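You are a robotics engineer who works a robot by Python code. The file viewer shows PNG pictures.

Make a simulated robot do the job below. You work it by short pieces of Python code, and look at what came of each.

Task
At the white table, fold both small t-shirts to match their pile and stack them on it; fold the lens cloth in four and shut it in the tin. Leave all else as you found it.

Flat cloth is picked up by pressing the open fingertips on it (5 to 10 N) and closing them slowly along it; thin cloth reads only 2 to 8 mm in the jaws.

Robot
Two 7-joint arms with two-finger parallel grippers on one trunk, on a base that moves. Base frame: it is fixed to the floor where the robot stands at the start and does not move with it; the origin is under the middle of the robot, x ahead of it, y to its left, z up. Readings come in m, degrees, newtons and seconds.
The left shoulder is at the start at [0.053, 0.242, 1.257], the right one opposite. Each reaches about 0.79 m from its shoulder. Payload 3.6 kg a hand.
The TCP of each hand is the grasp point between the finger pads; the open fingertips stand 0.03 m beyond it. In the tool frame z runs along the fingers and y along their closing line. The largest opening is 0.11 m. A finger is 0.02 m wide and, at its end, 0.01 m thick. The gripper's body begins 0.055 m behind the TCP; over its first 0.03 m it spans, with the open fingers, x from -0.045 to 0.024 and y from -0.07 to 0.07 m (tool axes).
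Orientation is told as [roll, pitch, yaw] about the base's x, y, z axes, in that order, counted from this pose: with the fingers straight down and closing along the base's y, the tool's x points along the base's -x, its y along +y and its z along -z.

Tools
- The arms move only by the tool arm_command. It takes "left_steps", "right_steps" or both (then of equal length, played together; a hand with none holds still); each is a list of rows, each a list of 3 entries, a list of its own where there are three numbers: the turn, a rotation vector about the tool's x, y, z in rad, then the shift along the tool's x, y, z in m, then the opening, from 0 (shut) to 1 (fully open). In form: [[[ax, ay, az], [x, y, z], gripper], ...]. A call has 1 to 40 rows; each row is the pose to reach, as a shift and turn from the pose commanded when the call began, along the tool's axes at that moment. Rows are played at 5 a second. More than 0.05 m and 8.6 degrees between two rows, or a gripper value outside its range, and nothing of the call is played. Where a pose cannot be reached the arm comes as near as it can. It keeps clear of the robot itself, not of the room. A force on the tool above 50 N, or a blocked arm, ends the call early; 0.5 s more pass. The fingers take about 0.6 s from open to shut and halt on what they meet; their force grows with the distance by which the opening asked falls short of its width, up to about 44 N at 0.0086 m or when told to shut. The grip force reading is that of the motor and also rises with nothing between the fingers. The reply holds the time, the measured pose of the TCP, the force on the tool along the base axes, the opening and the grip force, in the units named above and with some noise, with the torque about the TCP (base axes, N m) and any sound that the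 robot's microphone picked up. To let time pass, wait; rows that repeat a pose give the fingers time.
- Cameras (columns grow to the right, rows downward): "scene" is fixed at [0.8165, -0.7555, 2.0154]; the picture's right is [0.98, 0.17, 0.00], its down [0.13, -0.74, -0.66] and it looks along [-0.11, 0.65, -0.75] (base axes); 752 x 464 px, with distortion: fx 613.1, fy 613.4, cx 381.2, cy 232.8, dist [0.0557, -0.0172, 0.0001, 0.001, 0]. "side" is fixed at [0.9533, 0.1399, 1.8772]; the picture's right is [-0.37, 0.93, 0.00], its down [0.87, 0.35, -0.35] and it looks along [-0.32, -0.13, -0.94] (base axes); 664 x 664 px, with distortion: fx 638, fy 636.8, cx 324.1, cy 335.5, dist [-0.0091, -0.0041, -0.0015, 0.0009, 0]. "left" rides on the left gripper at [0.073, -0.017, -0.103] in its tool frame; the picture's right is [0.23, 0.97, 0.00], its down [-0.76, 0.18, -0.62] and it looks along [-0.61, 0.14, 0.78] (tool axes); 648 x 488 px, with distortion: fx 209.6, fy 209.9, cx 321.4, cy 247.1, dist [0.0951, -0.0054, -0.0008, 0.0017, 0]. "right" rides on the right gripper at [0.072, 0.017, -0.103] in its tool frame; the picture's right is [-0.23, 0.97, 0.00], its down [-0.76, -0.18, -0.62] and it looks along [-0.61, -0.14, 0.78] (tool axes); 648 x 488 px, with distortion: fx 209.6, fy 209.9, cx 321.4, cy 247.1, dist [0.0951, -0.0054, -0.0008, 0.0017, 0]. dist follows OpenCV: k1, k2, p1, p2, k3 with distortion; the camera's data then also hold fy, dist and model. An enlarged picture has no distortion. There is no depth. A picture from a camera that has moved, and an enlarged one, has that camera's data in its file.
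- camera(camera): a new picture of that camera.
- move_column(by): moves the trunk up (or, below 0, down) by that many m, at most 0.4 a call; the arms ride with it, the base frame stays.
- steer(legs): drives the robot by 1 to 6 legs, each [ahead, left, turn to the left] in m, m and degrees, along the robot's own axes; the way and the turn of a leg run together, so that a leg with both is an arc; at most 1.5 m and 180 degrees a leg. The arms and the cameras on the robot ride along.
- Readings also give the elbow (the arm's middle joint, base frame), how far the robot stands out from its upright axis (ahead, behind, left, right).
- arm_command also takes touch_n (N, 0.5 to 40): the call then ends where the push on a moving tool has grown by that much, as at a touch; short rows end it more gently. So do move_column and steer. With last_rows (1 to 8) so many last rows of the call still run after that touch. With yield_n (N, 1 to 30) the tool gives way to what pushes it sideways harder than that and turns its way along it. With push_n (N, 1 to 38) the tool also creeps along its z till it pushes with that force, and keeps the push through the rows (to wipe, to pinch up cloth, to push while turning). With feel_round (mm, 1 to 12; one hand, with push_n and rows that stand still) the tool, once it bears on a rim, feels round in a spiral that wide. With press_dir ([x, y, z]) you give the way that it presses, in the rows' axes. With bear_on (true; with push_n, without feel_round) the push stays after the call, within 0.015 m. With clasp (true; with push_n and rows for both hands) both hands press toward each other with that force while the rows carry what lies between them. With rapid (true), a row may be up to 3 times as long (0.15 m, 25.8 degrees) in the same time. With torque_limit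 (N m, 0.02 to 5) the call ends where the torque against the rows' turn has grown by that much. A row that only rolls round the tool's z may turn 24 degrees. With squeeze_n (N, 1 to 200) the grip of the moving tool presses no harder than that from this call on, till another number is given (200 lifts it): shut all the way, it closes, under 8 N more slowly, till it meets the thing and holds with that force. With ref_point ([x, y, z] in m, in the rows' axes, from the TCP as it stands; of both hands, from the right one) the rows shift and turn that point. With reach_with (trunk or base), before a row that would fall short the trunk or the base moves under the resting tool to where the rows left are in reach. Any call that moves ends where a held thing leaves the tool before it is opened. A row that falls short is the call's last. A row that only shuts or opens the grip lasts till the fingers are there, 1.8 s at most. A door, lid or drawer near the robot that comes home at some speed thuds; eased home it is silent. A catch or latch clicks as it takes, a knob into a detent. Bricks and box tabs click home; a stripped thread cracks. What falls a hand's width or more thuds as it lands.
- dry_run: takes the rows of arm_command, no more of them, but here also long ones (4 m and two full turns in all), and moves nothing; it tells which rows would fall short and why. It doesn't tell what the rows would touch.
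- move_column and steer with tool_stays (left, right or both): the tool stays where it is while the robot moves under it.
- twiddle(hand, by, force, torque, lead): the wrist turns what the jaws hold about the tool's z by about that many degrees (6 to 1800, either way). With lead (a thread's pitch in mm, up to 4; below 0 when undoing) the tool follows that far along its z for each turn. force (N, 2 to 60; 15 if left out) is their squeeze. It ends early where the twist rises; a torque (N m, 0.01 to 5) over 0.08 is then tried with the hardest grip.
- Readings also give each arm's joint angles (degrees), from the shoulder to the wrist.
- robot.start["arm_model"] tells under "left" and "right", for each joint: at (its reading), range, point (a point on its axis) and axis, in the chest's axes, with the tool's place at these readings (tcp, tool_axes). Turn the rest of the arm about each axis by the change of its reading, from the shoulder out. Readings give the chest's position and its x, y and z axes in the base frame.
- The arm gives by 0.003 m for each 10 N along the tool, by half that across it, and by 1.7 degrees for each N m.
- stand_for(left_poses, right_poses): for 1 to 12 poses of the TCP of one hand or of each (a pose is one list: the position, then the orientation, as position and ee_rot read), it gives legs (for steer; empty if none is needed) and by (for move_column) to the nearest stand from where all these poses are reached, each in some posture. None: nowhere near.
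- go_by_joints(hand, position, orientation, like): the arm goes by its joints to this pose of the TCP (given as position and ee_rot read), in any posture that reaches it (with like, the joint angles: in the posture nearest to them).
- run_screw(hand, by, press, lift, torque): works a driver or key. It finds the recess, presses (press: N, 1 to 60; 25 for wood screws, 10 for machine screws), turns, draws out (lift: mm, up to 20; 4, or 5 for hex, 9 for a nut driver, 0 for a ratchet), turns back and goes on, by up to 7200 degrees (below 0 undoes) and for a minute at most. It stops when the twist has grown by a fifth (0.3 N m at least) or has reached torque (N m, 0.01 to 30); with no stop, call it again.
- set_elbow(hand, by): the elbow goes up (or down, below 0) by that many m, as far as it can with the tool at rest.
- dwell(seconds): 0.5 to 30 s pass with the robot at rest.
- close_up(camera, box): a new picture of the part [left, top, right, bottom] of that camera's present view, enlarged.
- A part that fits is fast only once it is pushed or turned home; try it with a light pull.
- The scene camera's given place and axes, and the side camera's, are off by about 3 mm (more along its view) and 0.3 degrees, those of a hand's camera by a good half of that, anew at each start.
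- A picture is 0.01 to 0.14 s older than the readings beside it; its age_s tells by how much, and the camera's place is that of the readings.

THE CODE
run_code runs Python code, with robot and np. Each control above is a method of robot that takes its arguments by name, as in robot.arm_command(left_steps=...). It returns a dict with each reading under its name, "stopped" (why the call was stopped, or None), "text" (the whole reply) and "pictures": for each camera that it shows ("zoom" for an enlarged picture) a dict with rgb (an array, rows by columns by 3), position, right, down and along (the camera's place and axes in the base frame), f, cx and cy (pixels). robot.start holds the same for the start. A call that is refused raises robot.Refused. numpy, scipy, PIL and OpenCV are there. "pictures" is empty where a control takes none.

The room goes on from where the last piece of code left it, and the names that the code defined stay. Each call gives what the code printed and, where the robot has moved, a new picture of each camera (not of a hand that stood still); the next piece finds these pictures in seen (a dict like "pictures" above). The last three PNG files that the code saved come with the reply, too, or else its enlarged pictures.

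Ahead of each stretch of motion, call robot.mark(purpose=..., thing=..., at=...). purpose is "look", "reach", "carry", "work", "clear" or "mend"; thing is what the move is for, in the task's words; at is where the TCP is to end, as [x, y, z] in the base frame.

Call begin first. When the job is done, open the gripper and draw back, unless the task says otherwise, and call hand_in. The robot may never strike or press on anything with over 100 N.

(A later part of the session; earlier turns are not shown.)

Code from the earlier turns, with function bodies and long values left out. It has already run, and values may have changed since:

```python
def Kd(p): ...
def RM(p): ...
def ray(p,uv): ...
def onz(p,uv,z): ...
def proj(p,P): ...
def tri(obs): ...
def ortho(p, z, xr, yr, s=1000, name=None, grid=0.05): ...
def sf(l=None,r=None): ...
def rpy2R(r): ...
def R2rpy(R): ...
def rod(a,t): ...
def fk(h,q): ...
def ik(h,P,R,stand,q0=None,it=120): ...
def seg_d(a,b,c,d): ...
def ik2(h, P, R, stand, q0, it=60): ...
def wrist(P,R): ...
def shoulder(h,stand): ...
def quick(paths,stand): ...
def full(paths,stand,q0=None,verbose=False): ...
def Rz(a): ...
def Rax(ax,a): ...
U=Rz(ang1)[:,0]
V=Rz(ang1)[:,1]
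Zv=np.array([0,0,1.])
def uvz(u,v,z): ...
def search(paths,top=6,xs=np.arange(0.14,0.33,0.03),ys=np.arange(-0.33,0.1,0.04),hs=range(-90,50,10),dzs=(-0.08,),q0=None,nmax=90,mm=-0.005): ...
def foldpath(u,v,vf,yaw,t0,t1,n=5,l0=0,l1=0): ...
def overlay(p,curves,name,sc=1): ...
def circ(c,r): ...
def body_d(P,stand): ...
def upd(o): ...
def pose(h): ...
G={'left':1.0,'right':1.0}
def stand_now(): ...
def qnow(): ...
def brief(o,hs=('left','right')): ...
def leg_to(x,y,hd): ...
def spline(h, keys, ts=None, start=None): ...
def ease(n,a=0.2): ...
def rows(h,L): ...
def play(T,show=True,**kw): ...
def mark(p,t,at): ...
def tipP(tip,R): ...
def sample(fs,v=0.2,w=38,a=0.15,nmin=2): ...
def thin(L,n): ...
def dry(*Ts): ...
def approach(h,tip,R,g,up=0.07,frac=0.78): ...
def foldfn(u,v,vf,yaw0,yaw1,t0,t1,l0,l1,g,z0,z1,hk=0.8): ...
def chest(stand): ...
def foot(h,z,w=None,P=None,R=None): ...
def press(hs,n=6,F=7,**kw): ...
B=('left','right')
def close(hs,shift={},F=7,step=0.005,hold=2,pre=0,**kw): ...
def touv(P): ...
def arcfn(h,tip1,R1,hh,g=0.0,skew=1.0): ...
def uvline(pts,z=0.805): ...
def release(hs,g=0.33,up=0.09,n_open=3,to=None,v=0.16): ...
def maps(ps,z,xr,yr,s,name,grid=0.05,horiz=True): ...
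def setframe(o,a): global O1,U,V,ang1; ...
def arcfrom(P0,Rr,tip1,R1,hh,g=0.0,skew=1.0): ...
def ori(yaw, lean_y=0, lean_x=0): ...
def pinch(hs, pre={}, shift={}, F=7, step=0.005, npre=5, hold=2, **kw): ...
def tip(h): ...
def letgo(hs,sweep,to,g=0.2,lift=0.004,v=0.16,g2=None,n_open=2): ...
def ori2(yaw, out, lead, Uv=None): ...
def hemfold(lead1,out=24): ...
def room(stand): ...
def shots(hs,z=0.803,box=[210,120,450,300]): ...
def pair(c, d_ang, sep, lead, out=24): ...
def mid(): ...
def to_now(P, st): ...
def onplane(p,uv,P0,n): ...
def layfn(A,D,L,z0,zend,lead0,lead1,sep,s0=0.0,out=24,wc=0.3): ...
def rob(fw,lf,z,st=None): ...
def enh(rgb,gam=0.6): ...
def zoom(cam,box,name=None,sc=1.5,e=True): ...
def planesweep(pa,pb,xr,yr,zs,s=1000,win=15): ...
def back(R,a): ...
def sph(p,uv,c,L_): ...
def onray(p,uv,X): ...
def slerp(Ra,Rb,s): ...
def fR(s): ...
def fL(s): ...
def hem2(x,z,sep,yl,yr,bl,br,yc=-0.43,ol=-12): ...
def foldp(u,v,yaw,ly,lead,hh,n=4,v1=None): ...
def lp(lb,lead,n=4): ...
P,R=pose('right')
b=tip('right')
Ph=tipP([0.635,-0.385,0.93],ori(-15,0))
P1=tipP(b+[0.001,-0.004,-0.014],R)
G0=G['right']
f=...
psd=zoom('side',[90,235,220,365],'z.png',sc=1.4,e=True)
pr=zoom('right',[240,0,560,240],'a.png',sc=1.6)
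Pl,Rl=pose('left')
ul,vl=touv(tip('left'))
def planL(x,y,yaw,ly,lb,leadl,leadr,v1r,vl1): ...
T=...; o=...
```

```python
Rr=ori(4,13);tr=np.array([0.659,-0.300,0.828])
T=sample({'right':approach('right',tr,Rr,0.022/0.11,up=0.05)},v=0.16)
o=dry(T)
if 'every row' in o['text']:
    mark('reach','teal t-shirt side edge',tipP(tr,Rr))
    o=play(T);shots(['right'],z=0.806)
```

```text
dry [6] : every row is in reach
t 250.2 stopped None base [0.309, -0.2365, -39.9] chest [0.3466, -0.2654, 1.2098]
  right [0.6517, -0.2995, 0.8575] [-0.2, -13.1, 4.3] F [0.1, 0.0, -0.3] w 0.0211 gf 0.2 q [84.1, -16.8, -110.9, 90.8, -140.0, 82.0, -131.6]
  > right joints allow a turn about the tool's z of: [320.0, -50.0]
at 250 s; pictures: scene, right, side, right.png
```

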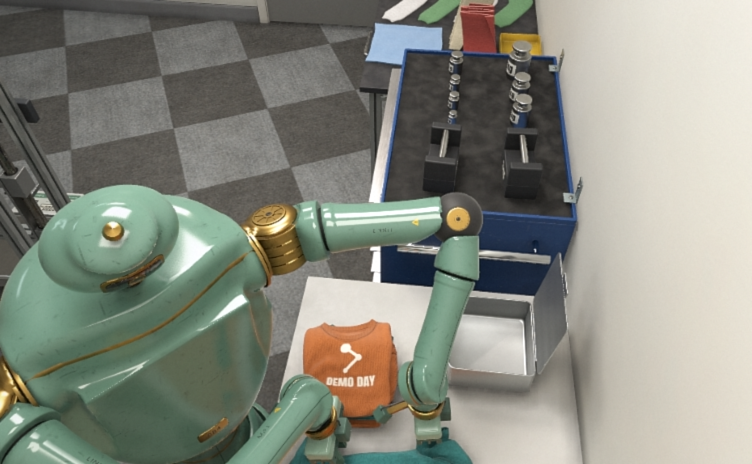

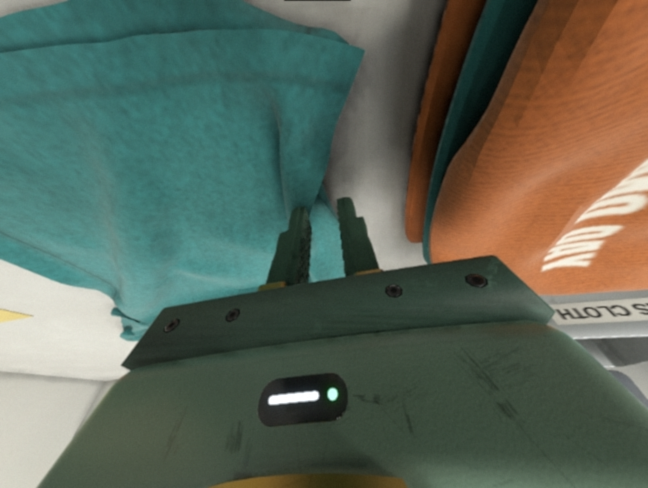

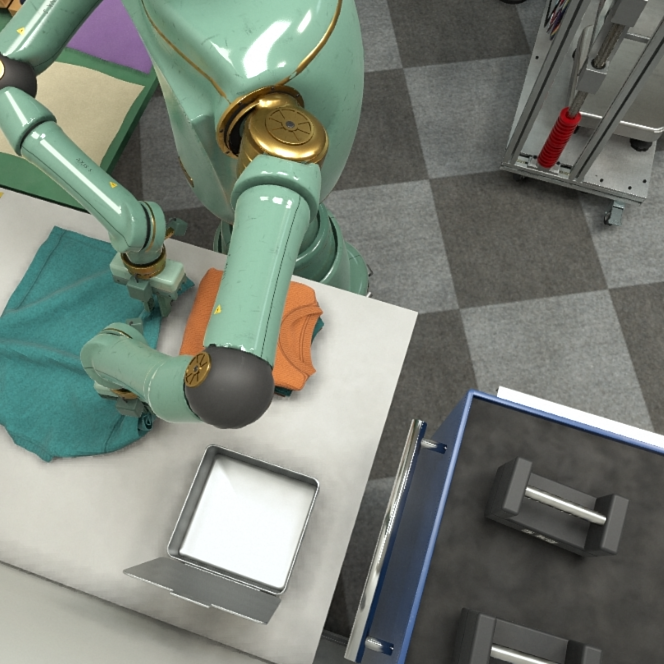

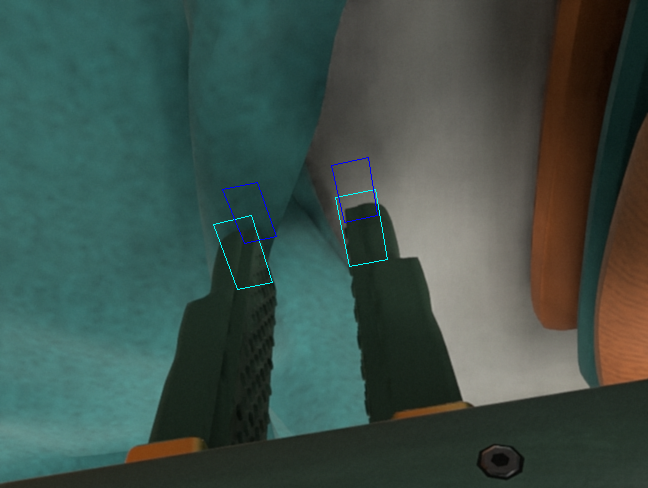

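```python
P,R=pose('right');t0=tip('right')
f=spline('right',[(P+0.008*V-0.005*Zv+0.004*U,R,G['right']),(P+0.006*V-0.015*Zv+0.006*U,R,G['right']),(P-0.006*V-0.016*Zv+0.006*U,R,G['right'])],[0.3,0.6,1])
T=sample({'right':f},v=0.05)
o=play(T,show=False)
mark('work','teal t-shirt side edge',tipP([0.665,-0.312,0.804],R))
o=pinch(['right'],shift={'right':-0.008*V},F=7,npre=4,step=0.004)
zoom('right',[210,120,450,300],'right.png',sc=1,e=False);print(tip('right'),touv(tip('right')))
```

```text
t 254.0 stopped None base [0.309, -0.2365, -39.9] chest [0.3461, -0.2652, 1.2098]
  right [0.6606, -0.3122, 0.8353] [0.1, -13.2, 4.2] F [-1.4, 0.8, 10.1] w 0.0018 gf 27.9 q [81.9, -15.8, -112.7, 87.2, -139.7, 78.1, -133.1]
  > right joints allow a turn about the tool's z of: [320.0, -50.0]
[ 0.6674 -0.3116  0.8061] [0.1192 0.1213]
at 254 s; pictures: scene, right, side, right.png
```

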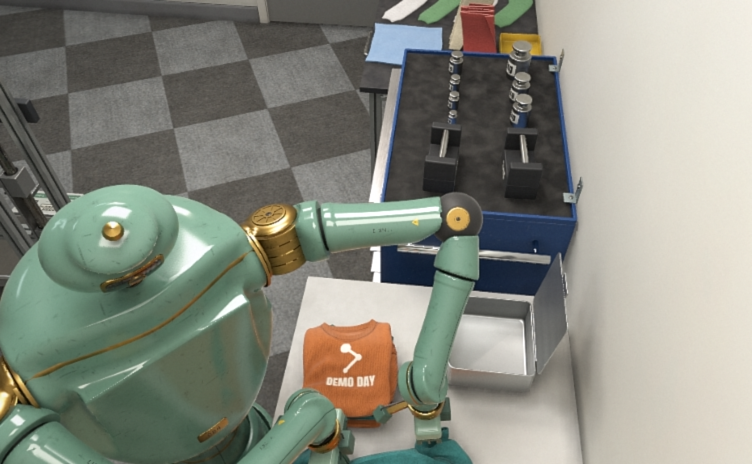

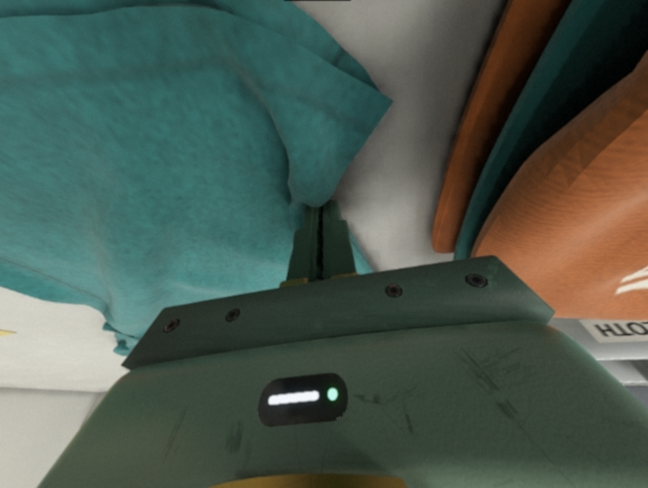

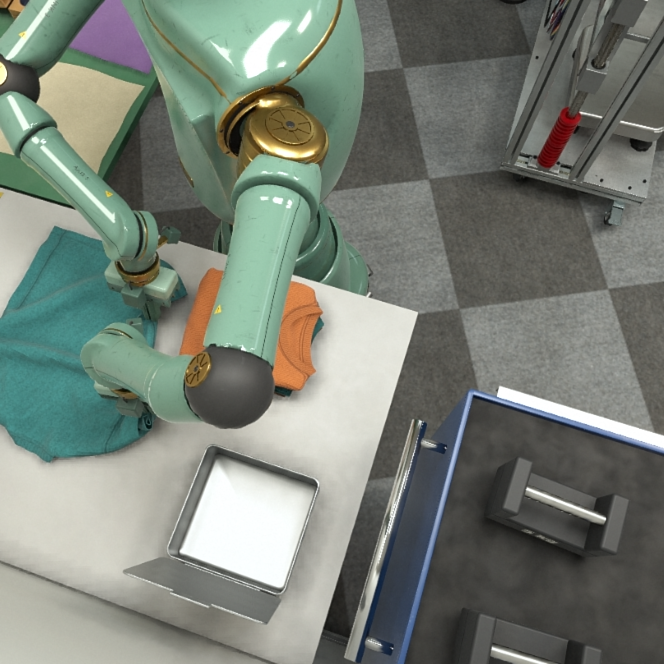

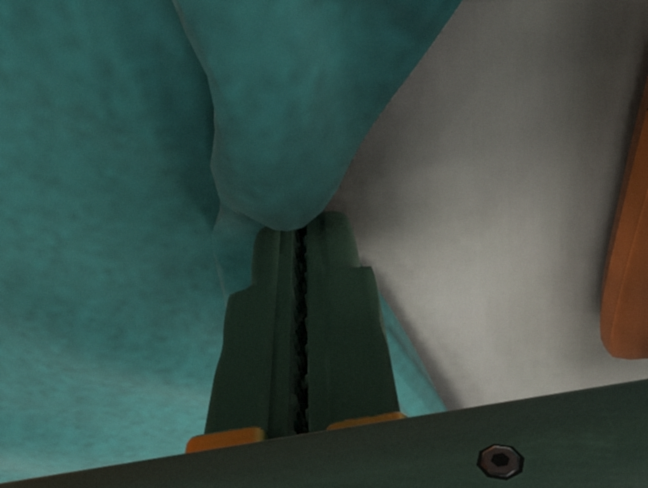

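```python
Pl,Rl=pose('left');Pr,Rr=pose('right');ul,vl=touv(tip('left'));ur,vr=touv(tip('right'))
def K(u,v,z,R,lead):
    R1=Rax(U,lead)@R;return (tipP(uvz(u,v,z),R1),R1,0)
fs={'left':spline('left',[K(ul,vl-0.006,0.845,Rl,2),K(ul,0.165,0.875,Rl,6),K(ul,0.115,0.898,Rl,12)],[0.35,0.65,1]),
    'right':spline('right',[K(ur-0.002,0.14,0.83,Rr,2),K(ur-0.003,0.14,0.855,Rr,6),K(ur-0.003,0.108,0.875,Rr,12)],[0.35,0.65,1])}
T=sample(fs,v=0.09)
o=dry(T)
if 'every row' in o['text']:
    mark('work','teal t-shirt left side fold',T['left'][-1][0])
    o=play(T)
```

```text
dry [8] : every row is in reach
t 256.0 stopped None base [0.309, -0.2365, -39.8] chest [0.3468, -0.2662, 1.2087]
  left [0.8253, -0.315, 0.9266] [12.4, -7.5, 10.9] F [0.1, -0.3, -0.1] w 0.0031 gf 35.0 q [109.8, 42.3, -124.5, 106.3, -117.6, 91.6, -94.0]
  right [0.6592, -0.3329, 0.9006] [12.3, -13.0, 1.5] F [-0.1, 0.2, -0.4] w 0.0018 gf 28.2 q [85.1, -4.2, -102.1, 97.7, -131.2, 75.5, -137.7]
  > left joints allow a turn about the tool's z of: [80.0, -290.0]
  > right joints allow a turn about the tool's z of: [330.0, -50.0]
at 256 s; pictures: scene, right, left, side
```

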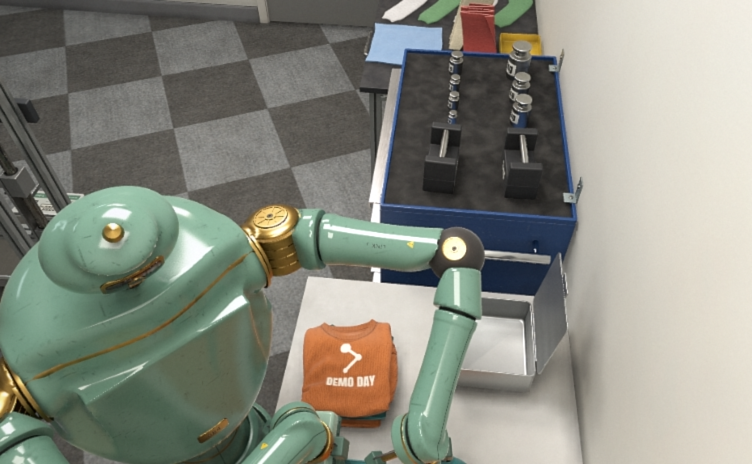

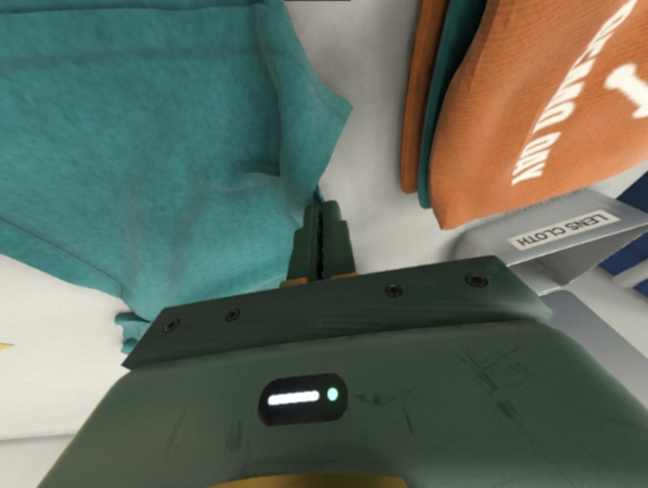

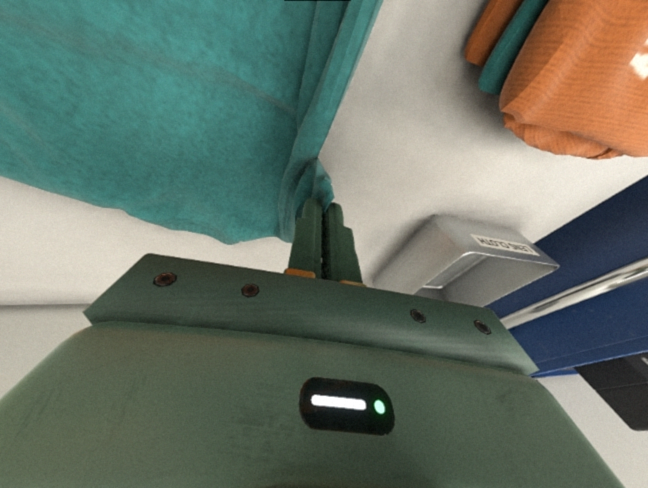

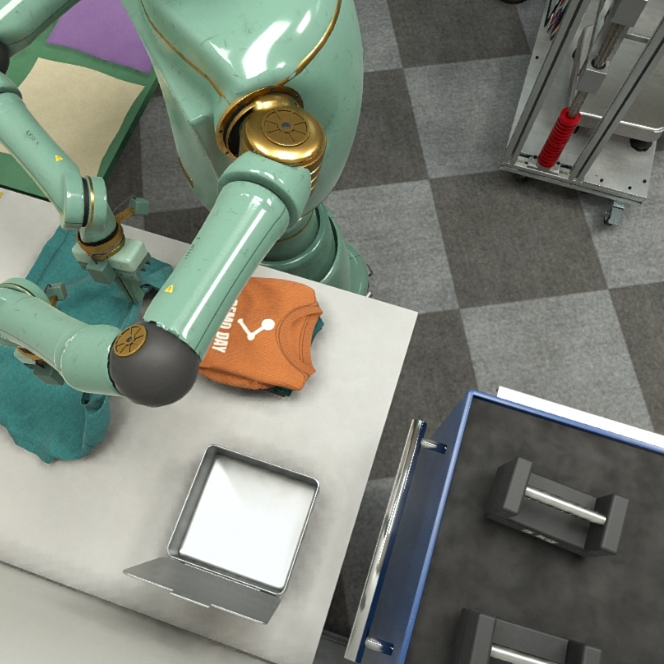

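```python
psd=zoom('side',[10,210,260,470],'z.png',sc=1.4,e=True)
pr=zoom('right',[160,0,440,210],'a.png',sc=1.5)
pl=zoom('left',[190,0,470,260],'b.png',sc=1.3)
```

```text
at 258 s; pictures: z.png, a.png, b.png
```

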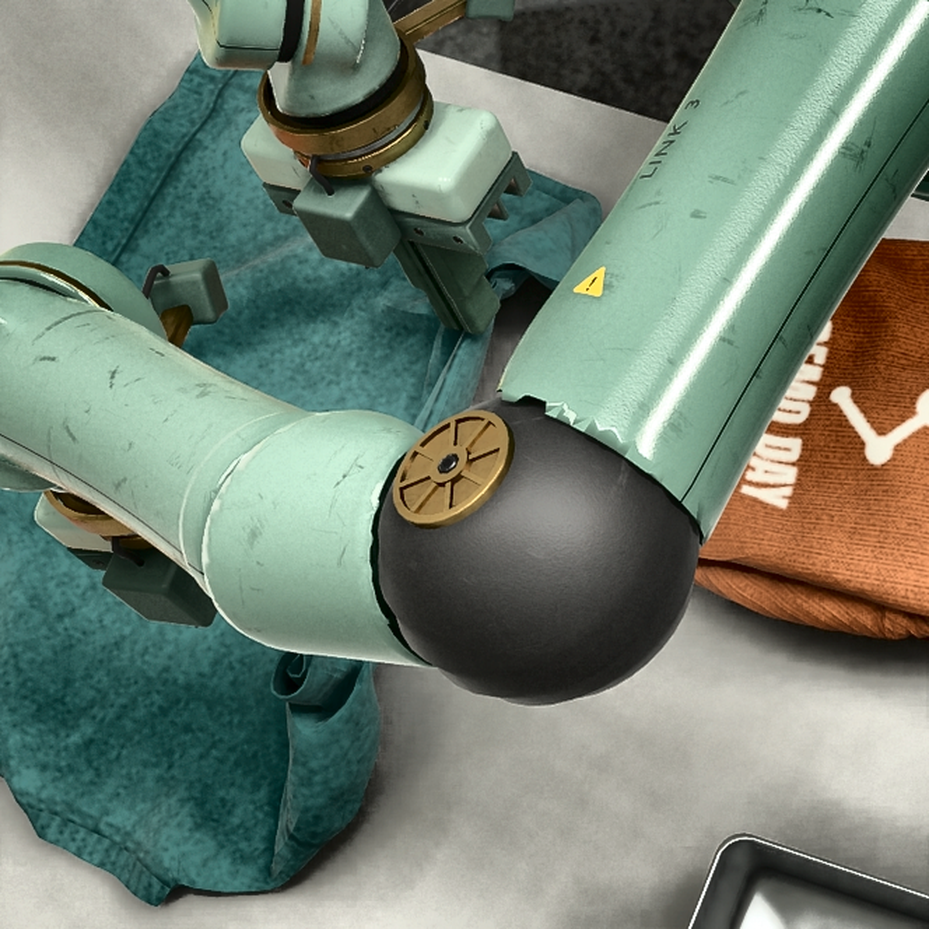

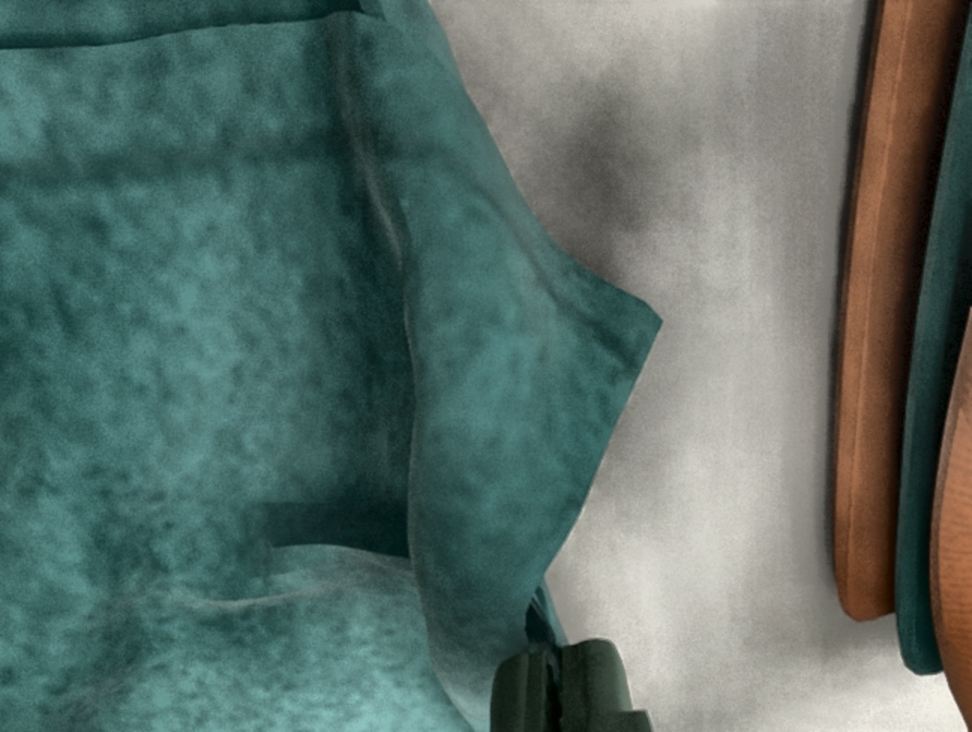

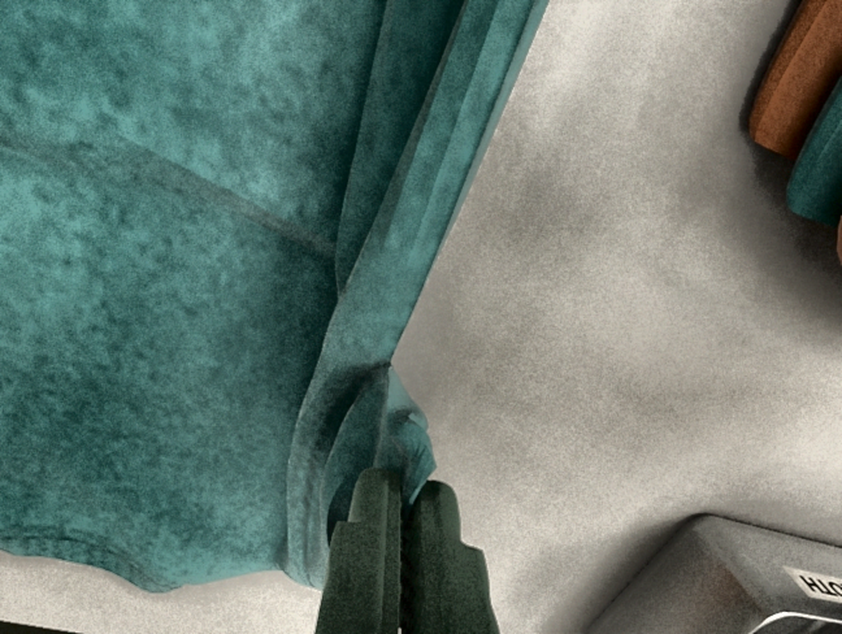

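```python
Rl2=ori(12,9)
fs={'left':spline('left',[K(ul,0.06,0.893,Rl,19),K(ul,0.012,0.865,Rl2,26),K(ul,-0.012,0.833,Rl2,30)],[0.35,0.68,1]),
    'right':spline('right',[K(ur-0.004,0.075,0.872,Rr,19),K(ur-0.005,0.045,0.853,Rr,25),K(ur-0.005,0.028,0.83,Rr,29)],[0.35,0.68,1])}
T=sample(fs,v=0.10)
o=dry(T)
if 'every row' in o['text']:
    mark('work','teal t-shirt left side fold',T['left'][-1][0])
    o=play(T)
    psd=zoom('side',[0,210,260,470],'z.png',sc=1.4,e=True)
```

```text
dry [9] : every row is in reach
t 260.6 stopped None base [0.309, -0.2365, -39.8] chest [0.3469, -0.2657, 1.2087]
  left [0.834, -0.4485, 0.8583] [30.2, -11.8, 6.4] F [-0.1, -0.2, 0.0] w 0.0031 gf 35.6 q [92.8, 0.8, -130.9, 47.5, -108.7, 106.5, -120.3]
  right [0.6632, -0.4201, 0.8553] [29.9, -11.5, -2.5] F [0.1, -0.1, -0.5] w 0.0018 gf 27.5 q [73.9, 13.2, -95.9, 91.0, -112.0, 61.0, -163.3]
  > left joints allow a turn about the tool's z of: [50.0, -310.0]
  > right joints allow a turn about the tool's z of: [360.0, -10.0]
at 261 s; pictures: scene, right, left, side, z.png
```

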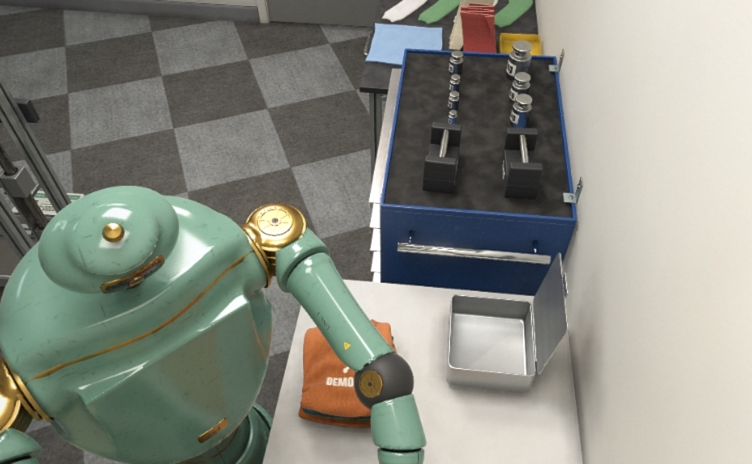

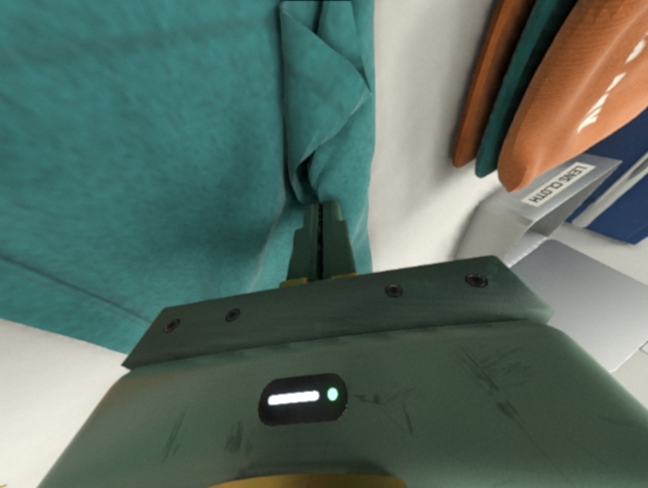

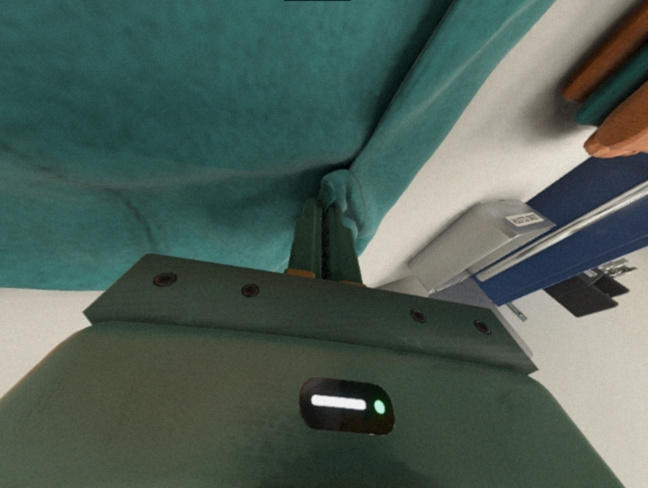

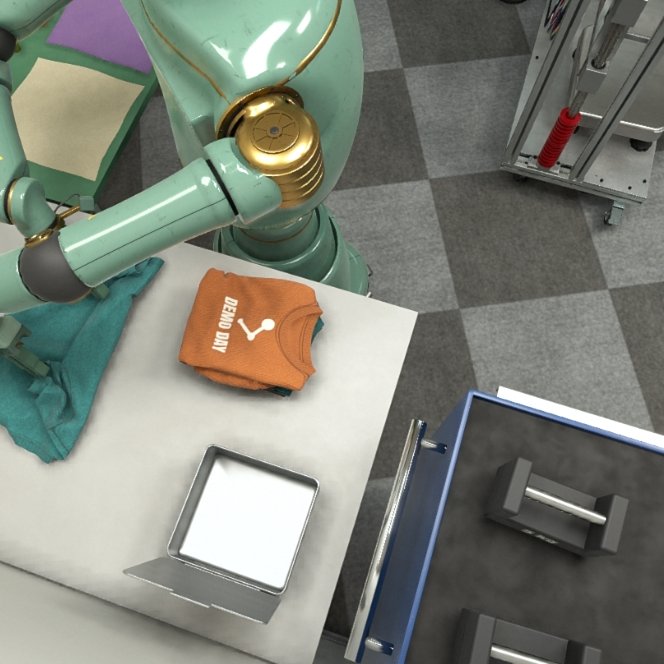

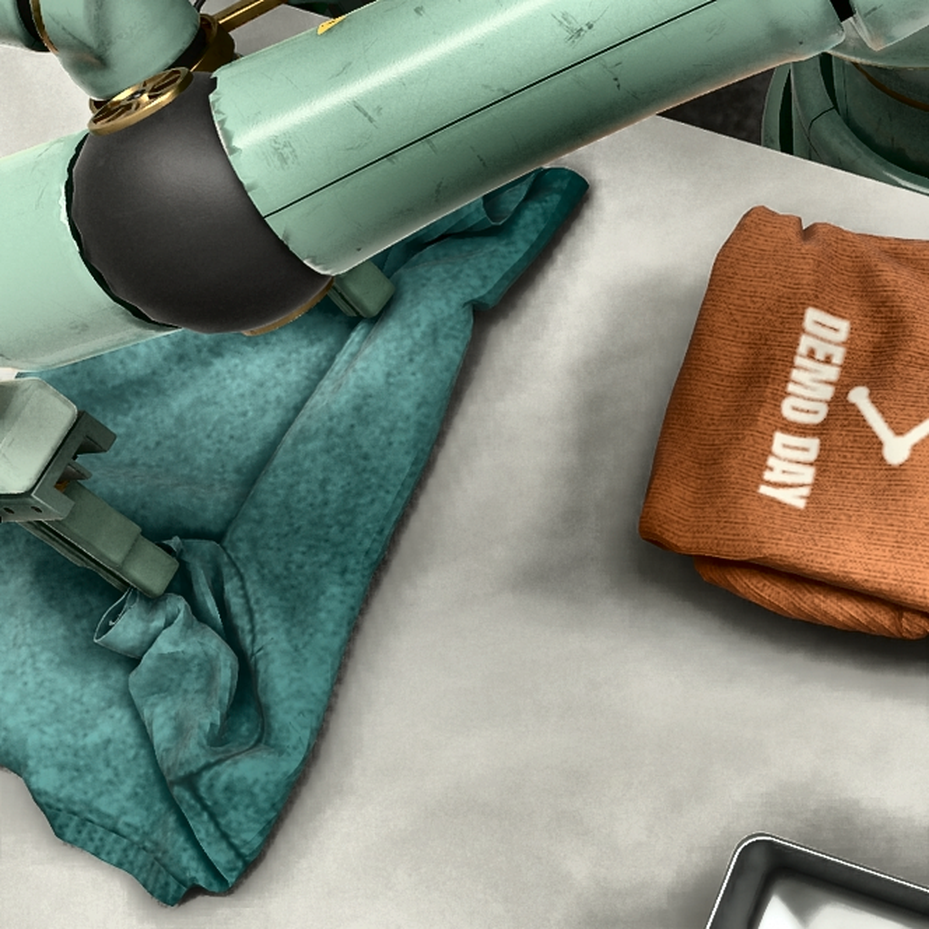

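```python
for px in [(225,895),(305,770),(372,570),(430,440),(472,320),(495,303),(588,185),(175,905),(55,838)]:
    X=onz(psd,np.array(px)/1.4,0.808);print(px,X.round(3),touv(X))
overlay(psd,[(uvline([(0,0.088),(0.42,0.088)],0.808),'red'),(uvline([(0,0),(0.42,0)],0.808),'yellow'),(uvline([(0,-0.088),(0.42,-0.088)],0.808),'red')],'z.png')
```

```text
(225, 895) [ 0.955 -0.331  0.808] [0.4047 0.0822]
(305, 770) [ 0.889 -0.325  0.808] [0.3391 0.0922]
(372, 570) [ 0.789 -0.344  0.808] [0.2378 0.0803]
(430, 440) [ 0.717 -0.351  0.808] [0.1662 0.0791]
(472, 320) [ 0.651 -0.362  0.808] [0.0991 0.0723]
(495, 303) [ 0.638 -0.356  0.808] [0.0866 0.0796]
(588, 185) [ 0.559 -0.342  0.808] [0.0091 0.0987]
(175, 905) [ 0.968 -0.35   0.808] [0.4162 0.062 ]
(55, 838) [ 0.962 -0.419  0.808] [ 0.4052 -0.0062]
at 261 s; pictures: z.png
```

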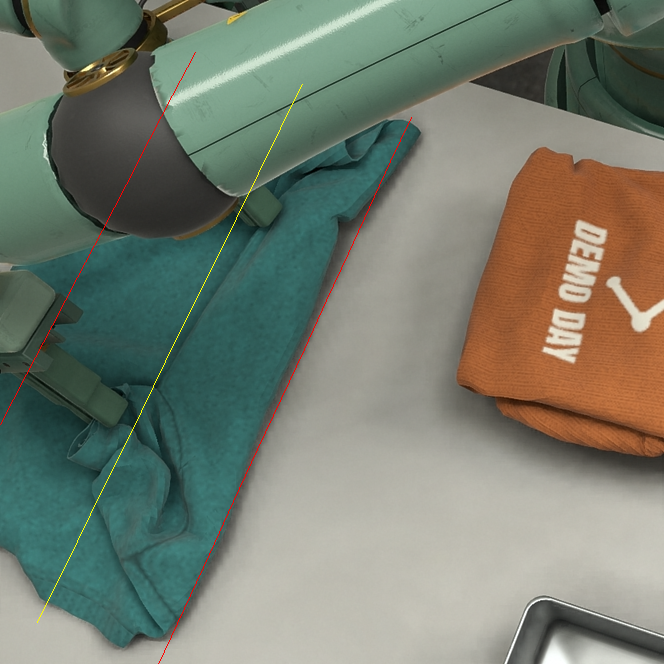

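```python
def fp(u,v,R,R1,hh,n=3):
    f=arcfrom(tipP(uvz(u,v,0.803),R),R,uvz(u,-0.176-v,0.825),R1,hh)
    return [f(s)[:2] for s in np.linspace(0,1,n)]
st0=stand_now();res=[]
for yaw in (-35,-25,-10,4):
  for ly,lx in [(25,0),(30,0),(30,8),(30,15)]:
    R=ori(yaw,ly,lx);R1=Rax(U,-30)@ori(yaw,12)
    paths={'left':fp(0.295,-0.205,R,R1,0.07)}
    res.append((round(quick(paths,st0),3),yaw,ly,lx))
print(sorted(res,reverse=True)[:8])
# other assignment
for ya,yb in [(-25,4)]:
    Ra=ori(ya,12);Rb=ori(yb,0)
    paths={'right':fp(0.295,-0.205,Ra,Rax(U,-30)@Ra,0.07),'left':fp(0.02,-0.125,Rb,Rax(U,-25)@Rb,0.02)}
    o=search(paths,top=4,xs=np.arange(0.22,0.35,0.02),ys=np.arange(-0.34,-0.15,0.03),hs=range(-40,50,10),dzs=(-0.05,),q0=qnow(),nmax=30,mm=-0.02)
Ra=ori(-25,28,5);Rb=ori(-10,0)
paths={'left':fp(0.295,-0.205,Ra,Rax(U,-30)@ori(-25,12),0.07),'right':fp(0.02,-0.125,Rb,Rax(U,-25)@Rb,0.02)}
print(quick(paths,st0),full(paths,st0,qnow()))
o=search(paths,top=4,xs=np.arange(0.27,0.35,0.015),ys=np.arange(-0.32,-0.15,0.02),hs=range(-55,-10,5),dzs=(-0.05,),q0=qnow(),nmax=30,mm=-0.03)
```

```text
[(np.float64(0.033), -35, 30, 15), (np.float64(0.032), -25, 30, 15), (np.float64(0.027), -35, 30, 8), (np.float64(0.023), -10, 30, 15), (np.float64(0.022), -25, 30, 8), (np.float64(0.017), -35, 30, 0), (np.float64(0.008), -10, 30, 8), (np.float64(0.008), -25, 30, 0)]
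25 candidates
-0.116 -0.018 [  0.28  -0.31 -10.    -0.05] (0.0165, 1.7, 0.086)
-0.188 0.009 [  0.32  -0.28 -10.    -0.05] (0.0374, 1.7, 0.125)
-0.206 0.012 [  0.3   -0.28 -10.    -0.05] (0.0391, 1.7, 0.11)
-0.245 -0.004 [  0.28  -0.28 -10.    -0.05] (0.0394, 1.7, 0.072)
0.013191414119087197 (np.float64(0.0002), np.float64(8.7), np.float64(0.189))
174 candidates
0.013 0.041 [  0.3   -0.28 -40.    -0.05] (0.0002, 7.5, 0.194)
0.008 0.047 [  0.3   -0.26 -45.    -0.05] (0.0002, 5.7, 0.194)
0.005 0.042 [  0.29  -0.26 -45.    -0.05] (0.0002, 4.6, 0.193)
0.003 0.04 [  0.29  -0.3  -40.    -0.05] (0.0002, 3.7, 0.193)
at 261 s; pictures: none, as the robot has not moved
```

```python
Pl,Rl=pose('left');Pr,Rr=pose('right')
Ra=ori(-25,28,5);Rb=ori(-10,0)
ta=uvz(0.285,-0.17,0.88);tb=uvz(0.03,-0.115,0.885)
# set down, open, sweep out of the flap, rise
dl=0.003*V-0.006*Zv;dr=0.005*V-0.008*Zv
T={'left':[(Pl+dl*0.6,Rl,0),(Pl+dl,Rl,0.1),(Pl+dl,Rl,0.2),(Pl+dl,Rl,0.2)],'right':[(Pr+dr*0.6,Rr,0),(Pr+dr,Rr,0.1),(Pr+dr,Rr,0.2),(Pr+dr,Rr,0.2)]}
G0=dict(G);G['left']=G['right']=0.2
Rl3=Rax(U,20)@ori(6,14);Rr3=Rax(U,22)@ori(-2,10);Rl4=Rax(U,8)@ori(-8,22);Rr4=Rax(U,10)@ori(-8,5)
a=tip('left')+dl;b=tip('right')+dr
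fs={'left':spline('left',[(tipP(a-0.022*V+0.008*Zv,Rl3),Rl3,0.2),(tipP(a-0.055*V+0.045*Zv,Rl4),Rl4,0.22),(tipP(ta,Ra),Ra,0.3)],[0.25,0.5,1],start=(Pl+dl,Rl)),
    'right':spline('right',[(tipP(b-0.022*V+0.008*Zv,Rr3),Rr3,0.2),(tipP(b-0.05*V+0.045*Zv-0.01*U,Rr4),Rr4,0.22),(tipP(tb,Rb),Rb,0.3)],[0.25,0.5,1],start=(Pr+dr,Rr))}
G.update(G0)
T2=sample(fs,v=0.15,a=0.25)
T={h:T[h]+T2[h] for h in B}
o=dry(T)
if 'every row' in o['text']:
    mark('reach','teal t-shirt right sleeve and hem',tipP(ta,Ra))
    o=play(T)
```

```text
dry [15] : every row is in reach
t 265.1 stopped None base [0.309, -0.2365, -39.9] chest [0.3469, -0.2659, 1.2085]
  left [0.8411, -0.5828, 0.9071] [-5.6, -27.6, -22.3] F [0.2, 0.0, 0.0] w 0.0328 gf 0.0 q [97.4, 10.6, -116.6, 71.0, -129.5, 65.5, -107.7]
  right [0.5946, -0.5534, 0.9154] [0.0, 0.0, -10.1] F [0.2, -0.3, -0.3] w 0.0326 gf 0.0 q [97.5, 21.6, -108.7, 105.5, -119.9, 85.5, -149.9]
  > left joints allow a turn about the tool's z of: [70.0, -300.0]
  > right joints allow a turn about the tool's z of: [350.0, -30.0]
at 265 s; pictures: scene, right, left, side
```

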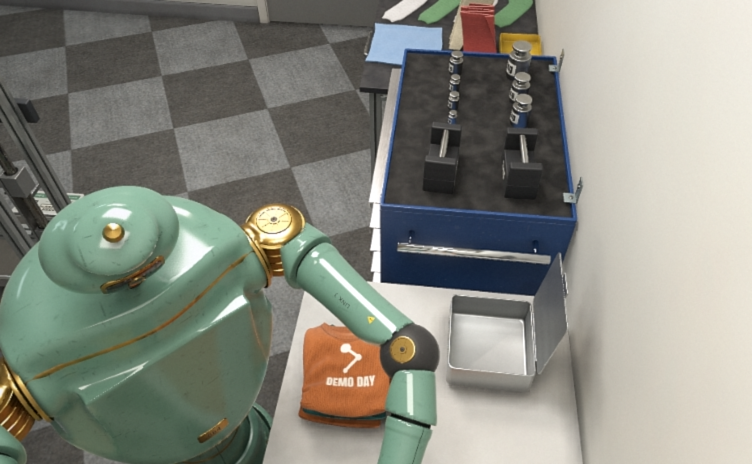

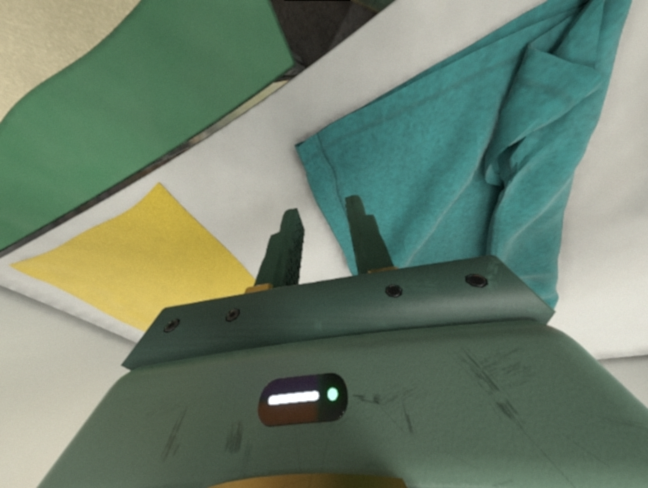

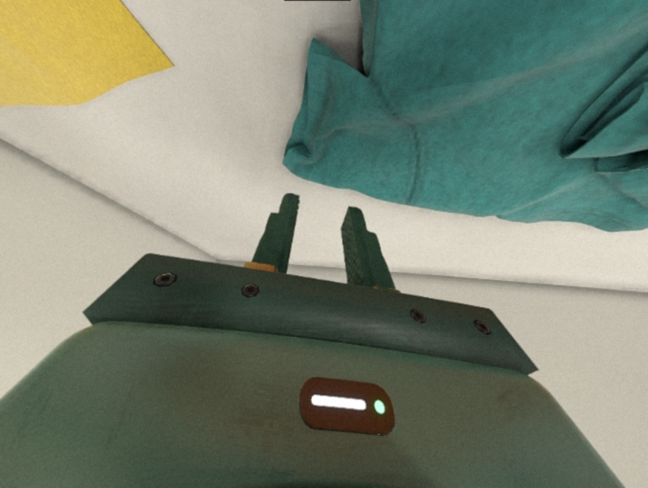

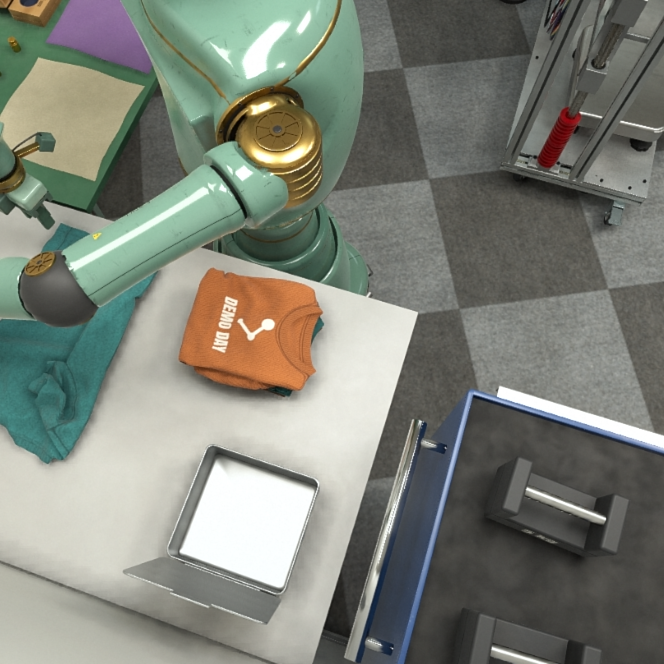

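```python
psd=zoom('side',[0,210,260,470],'z.png',sc=1.3,e=True)
maps([psd,seen['left'],seen['right']],0.807,(0.52,1.0),(-0.70,-0.29),1300,'m.png')
```

```text
at 265 s; pictures: z.png, m.png
```

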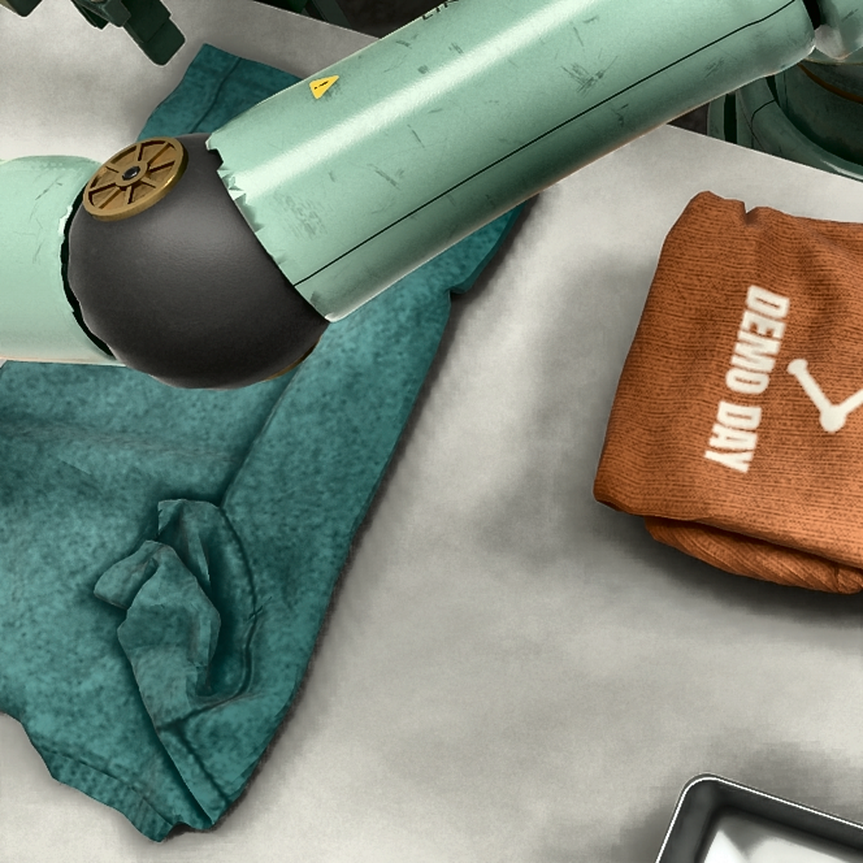

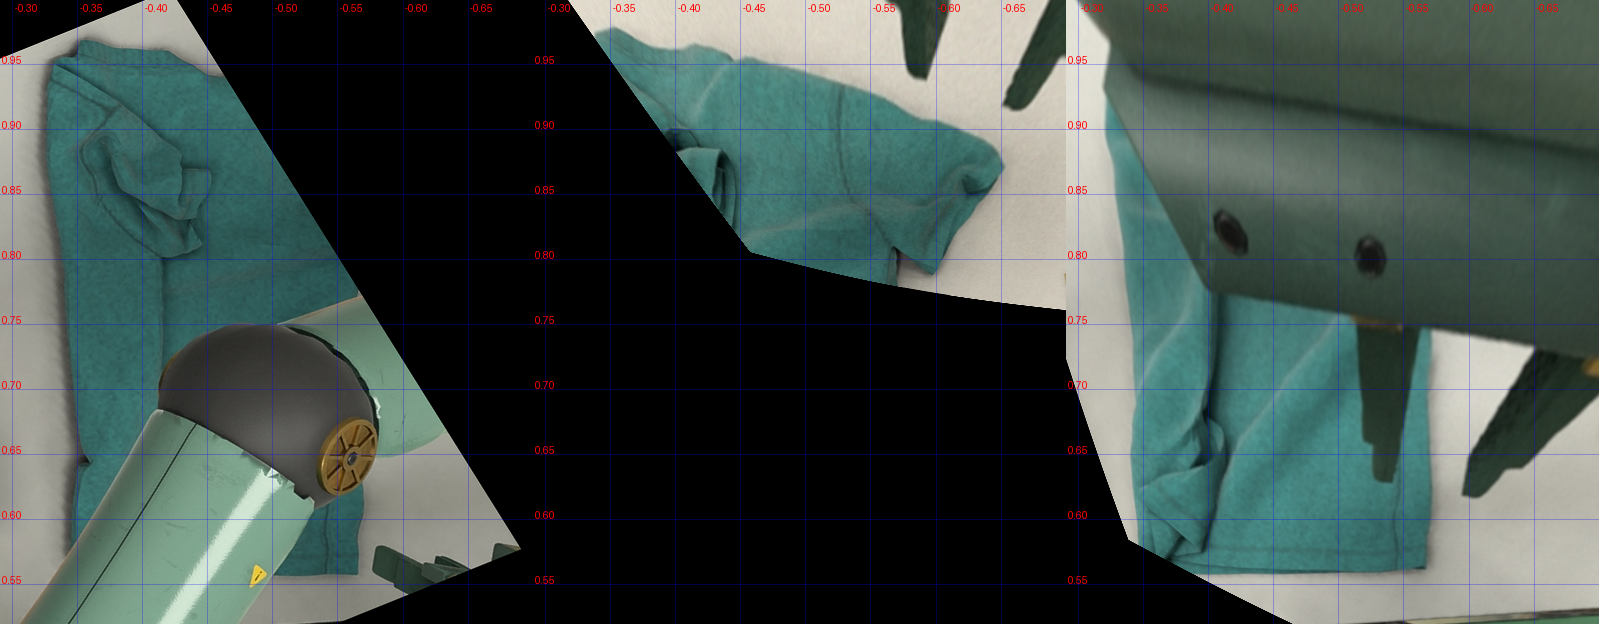

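```python
Ra=ori(-28,27,0);Rb=ori(-6,3)
ta=np.array([0.822,-0.596,0.824]);tb=np.array([0.612,-0.556,0.822])
T=sample({'left':approach('left',ta,Ra,0.027/0.11,up=0.025,frac=0.7),'right':approach('right',tb,Rb,0.023/0.11,up=0.025,frac=0.7)},v=0.14)
Ra1=Rax(U,-28)@ori(-20,14);Rb1=Rax(U,-26)@Rb
fl=arcfrom(tipP([0.832,-0.594,0.804],Ra),Ra,[0.825,-0.425,0.835],Ra1,0.065);fr=arcfrom(tipP([0.613,-0.548,0.803],Rb),Rb,[0.61,-0.47,0.82],Rb1,0.03)
T2={'left':[fl(s) for s in np.linspace(0,1,8)],'right':[fr(s) for s in np.linspace(0,1,8)]}
o=dry(T,T2)
if 'every row' in o['text']:
    mark('reach','teal t-shirt right sleeve and hem',tipP(ta,Ra))
    o=play(T);shots(B,z=0.804)
```

```text
dry [4, 8] : every row is in reach
t 266.4 stopped None base [0.309, -0.2365, -39.9] chest [0.3465, -0.2659, 1.2093]
  left [0.8097, -0.5894, 0.8509] [-0.3, -27.0, -27.8] F [-0.4, -0.2, -0.1] w 0.0266 gf 0.0 q [91.5, 3.6, -120.0, 64.8, -131.2, 65.1, -108.0]
  right [0.6101, -0.556, 0.8523] [-0.1, -2.5, -5.9] F [-0.5, -0.6, 0.1] w 0.0245 gf 0.1 q [89.6, 19.0, -111.1, 98.2, -125.8, 78.5, -152.6]
  > left joints allow a turn about the tool's z of: [70.0, -300.0]
  > right joints allow a turn about the tool's z of: [350.0, -30.0]
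at 266 s; pictures: scene, right, left, side, left.png, right.png
```

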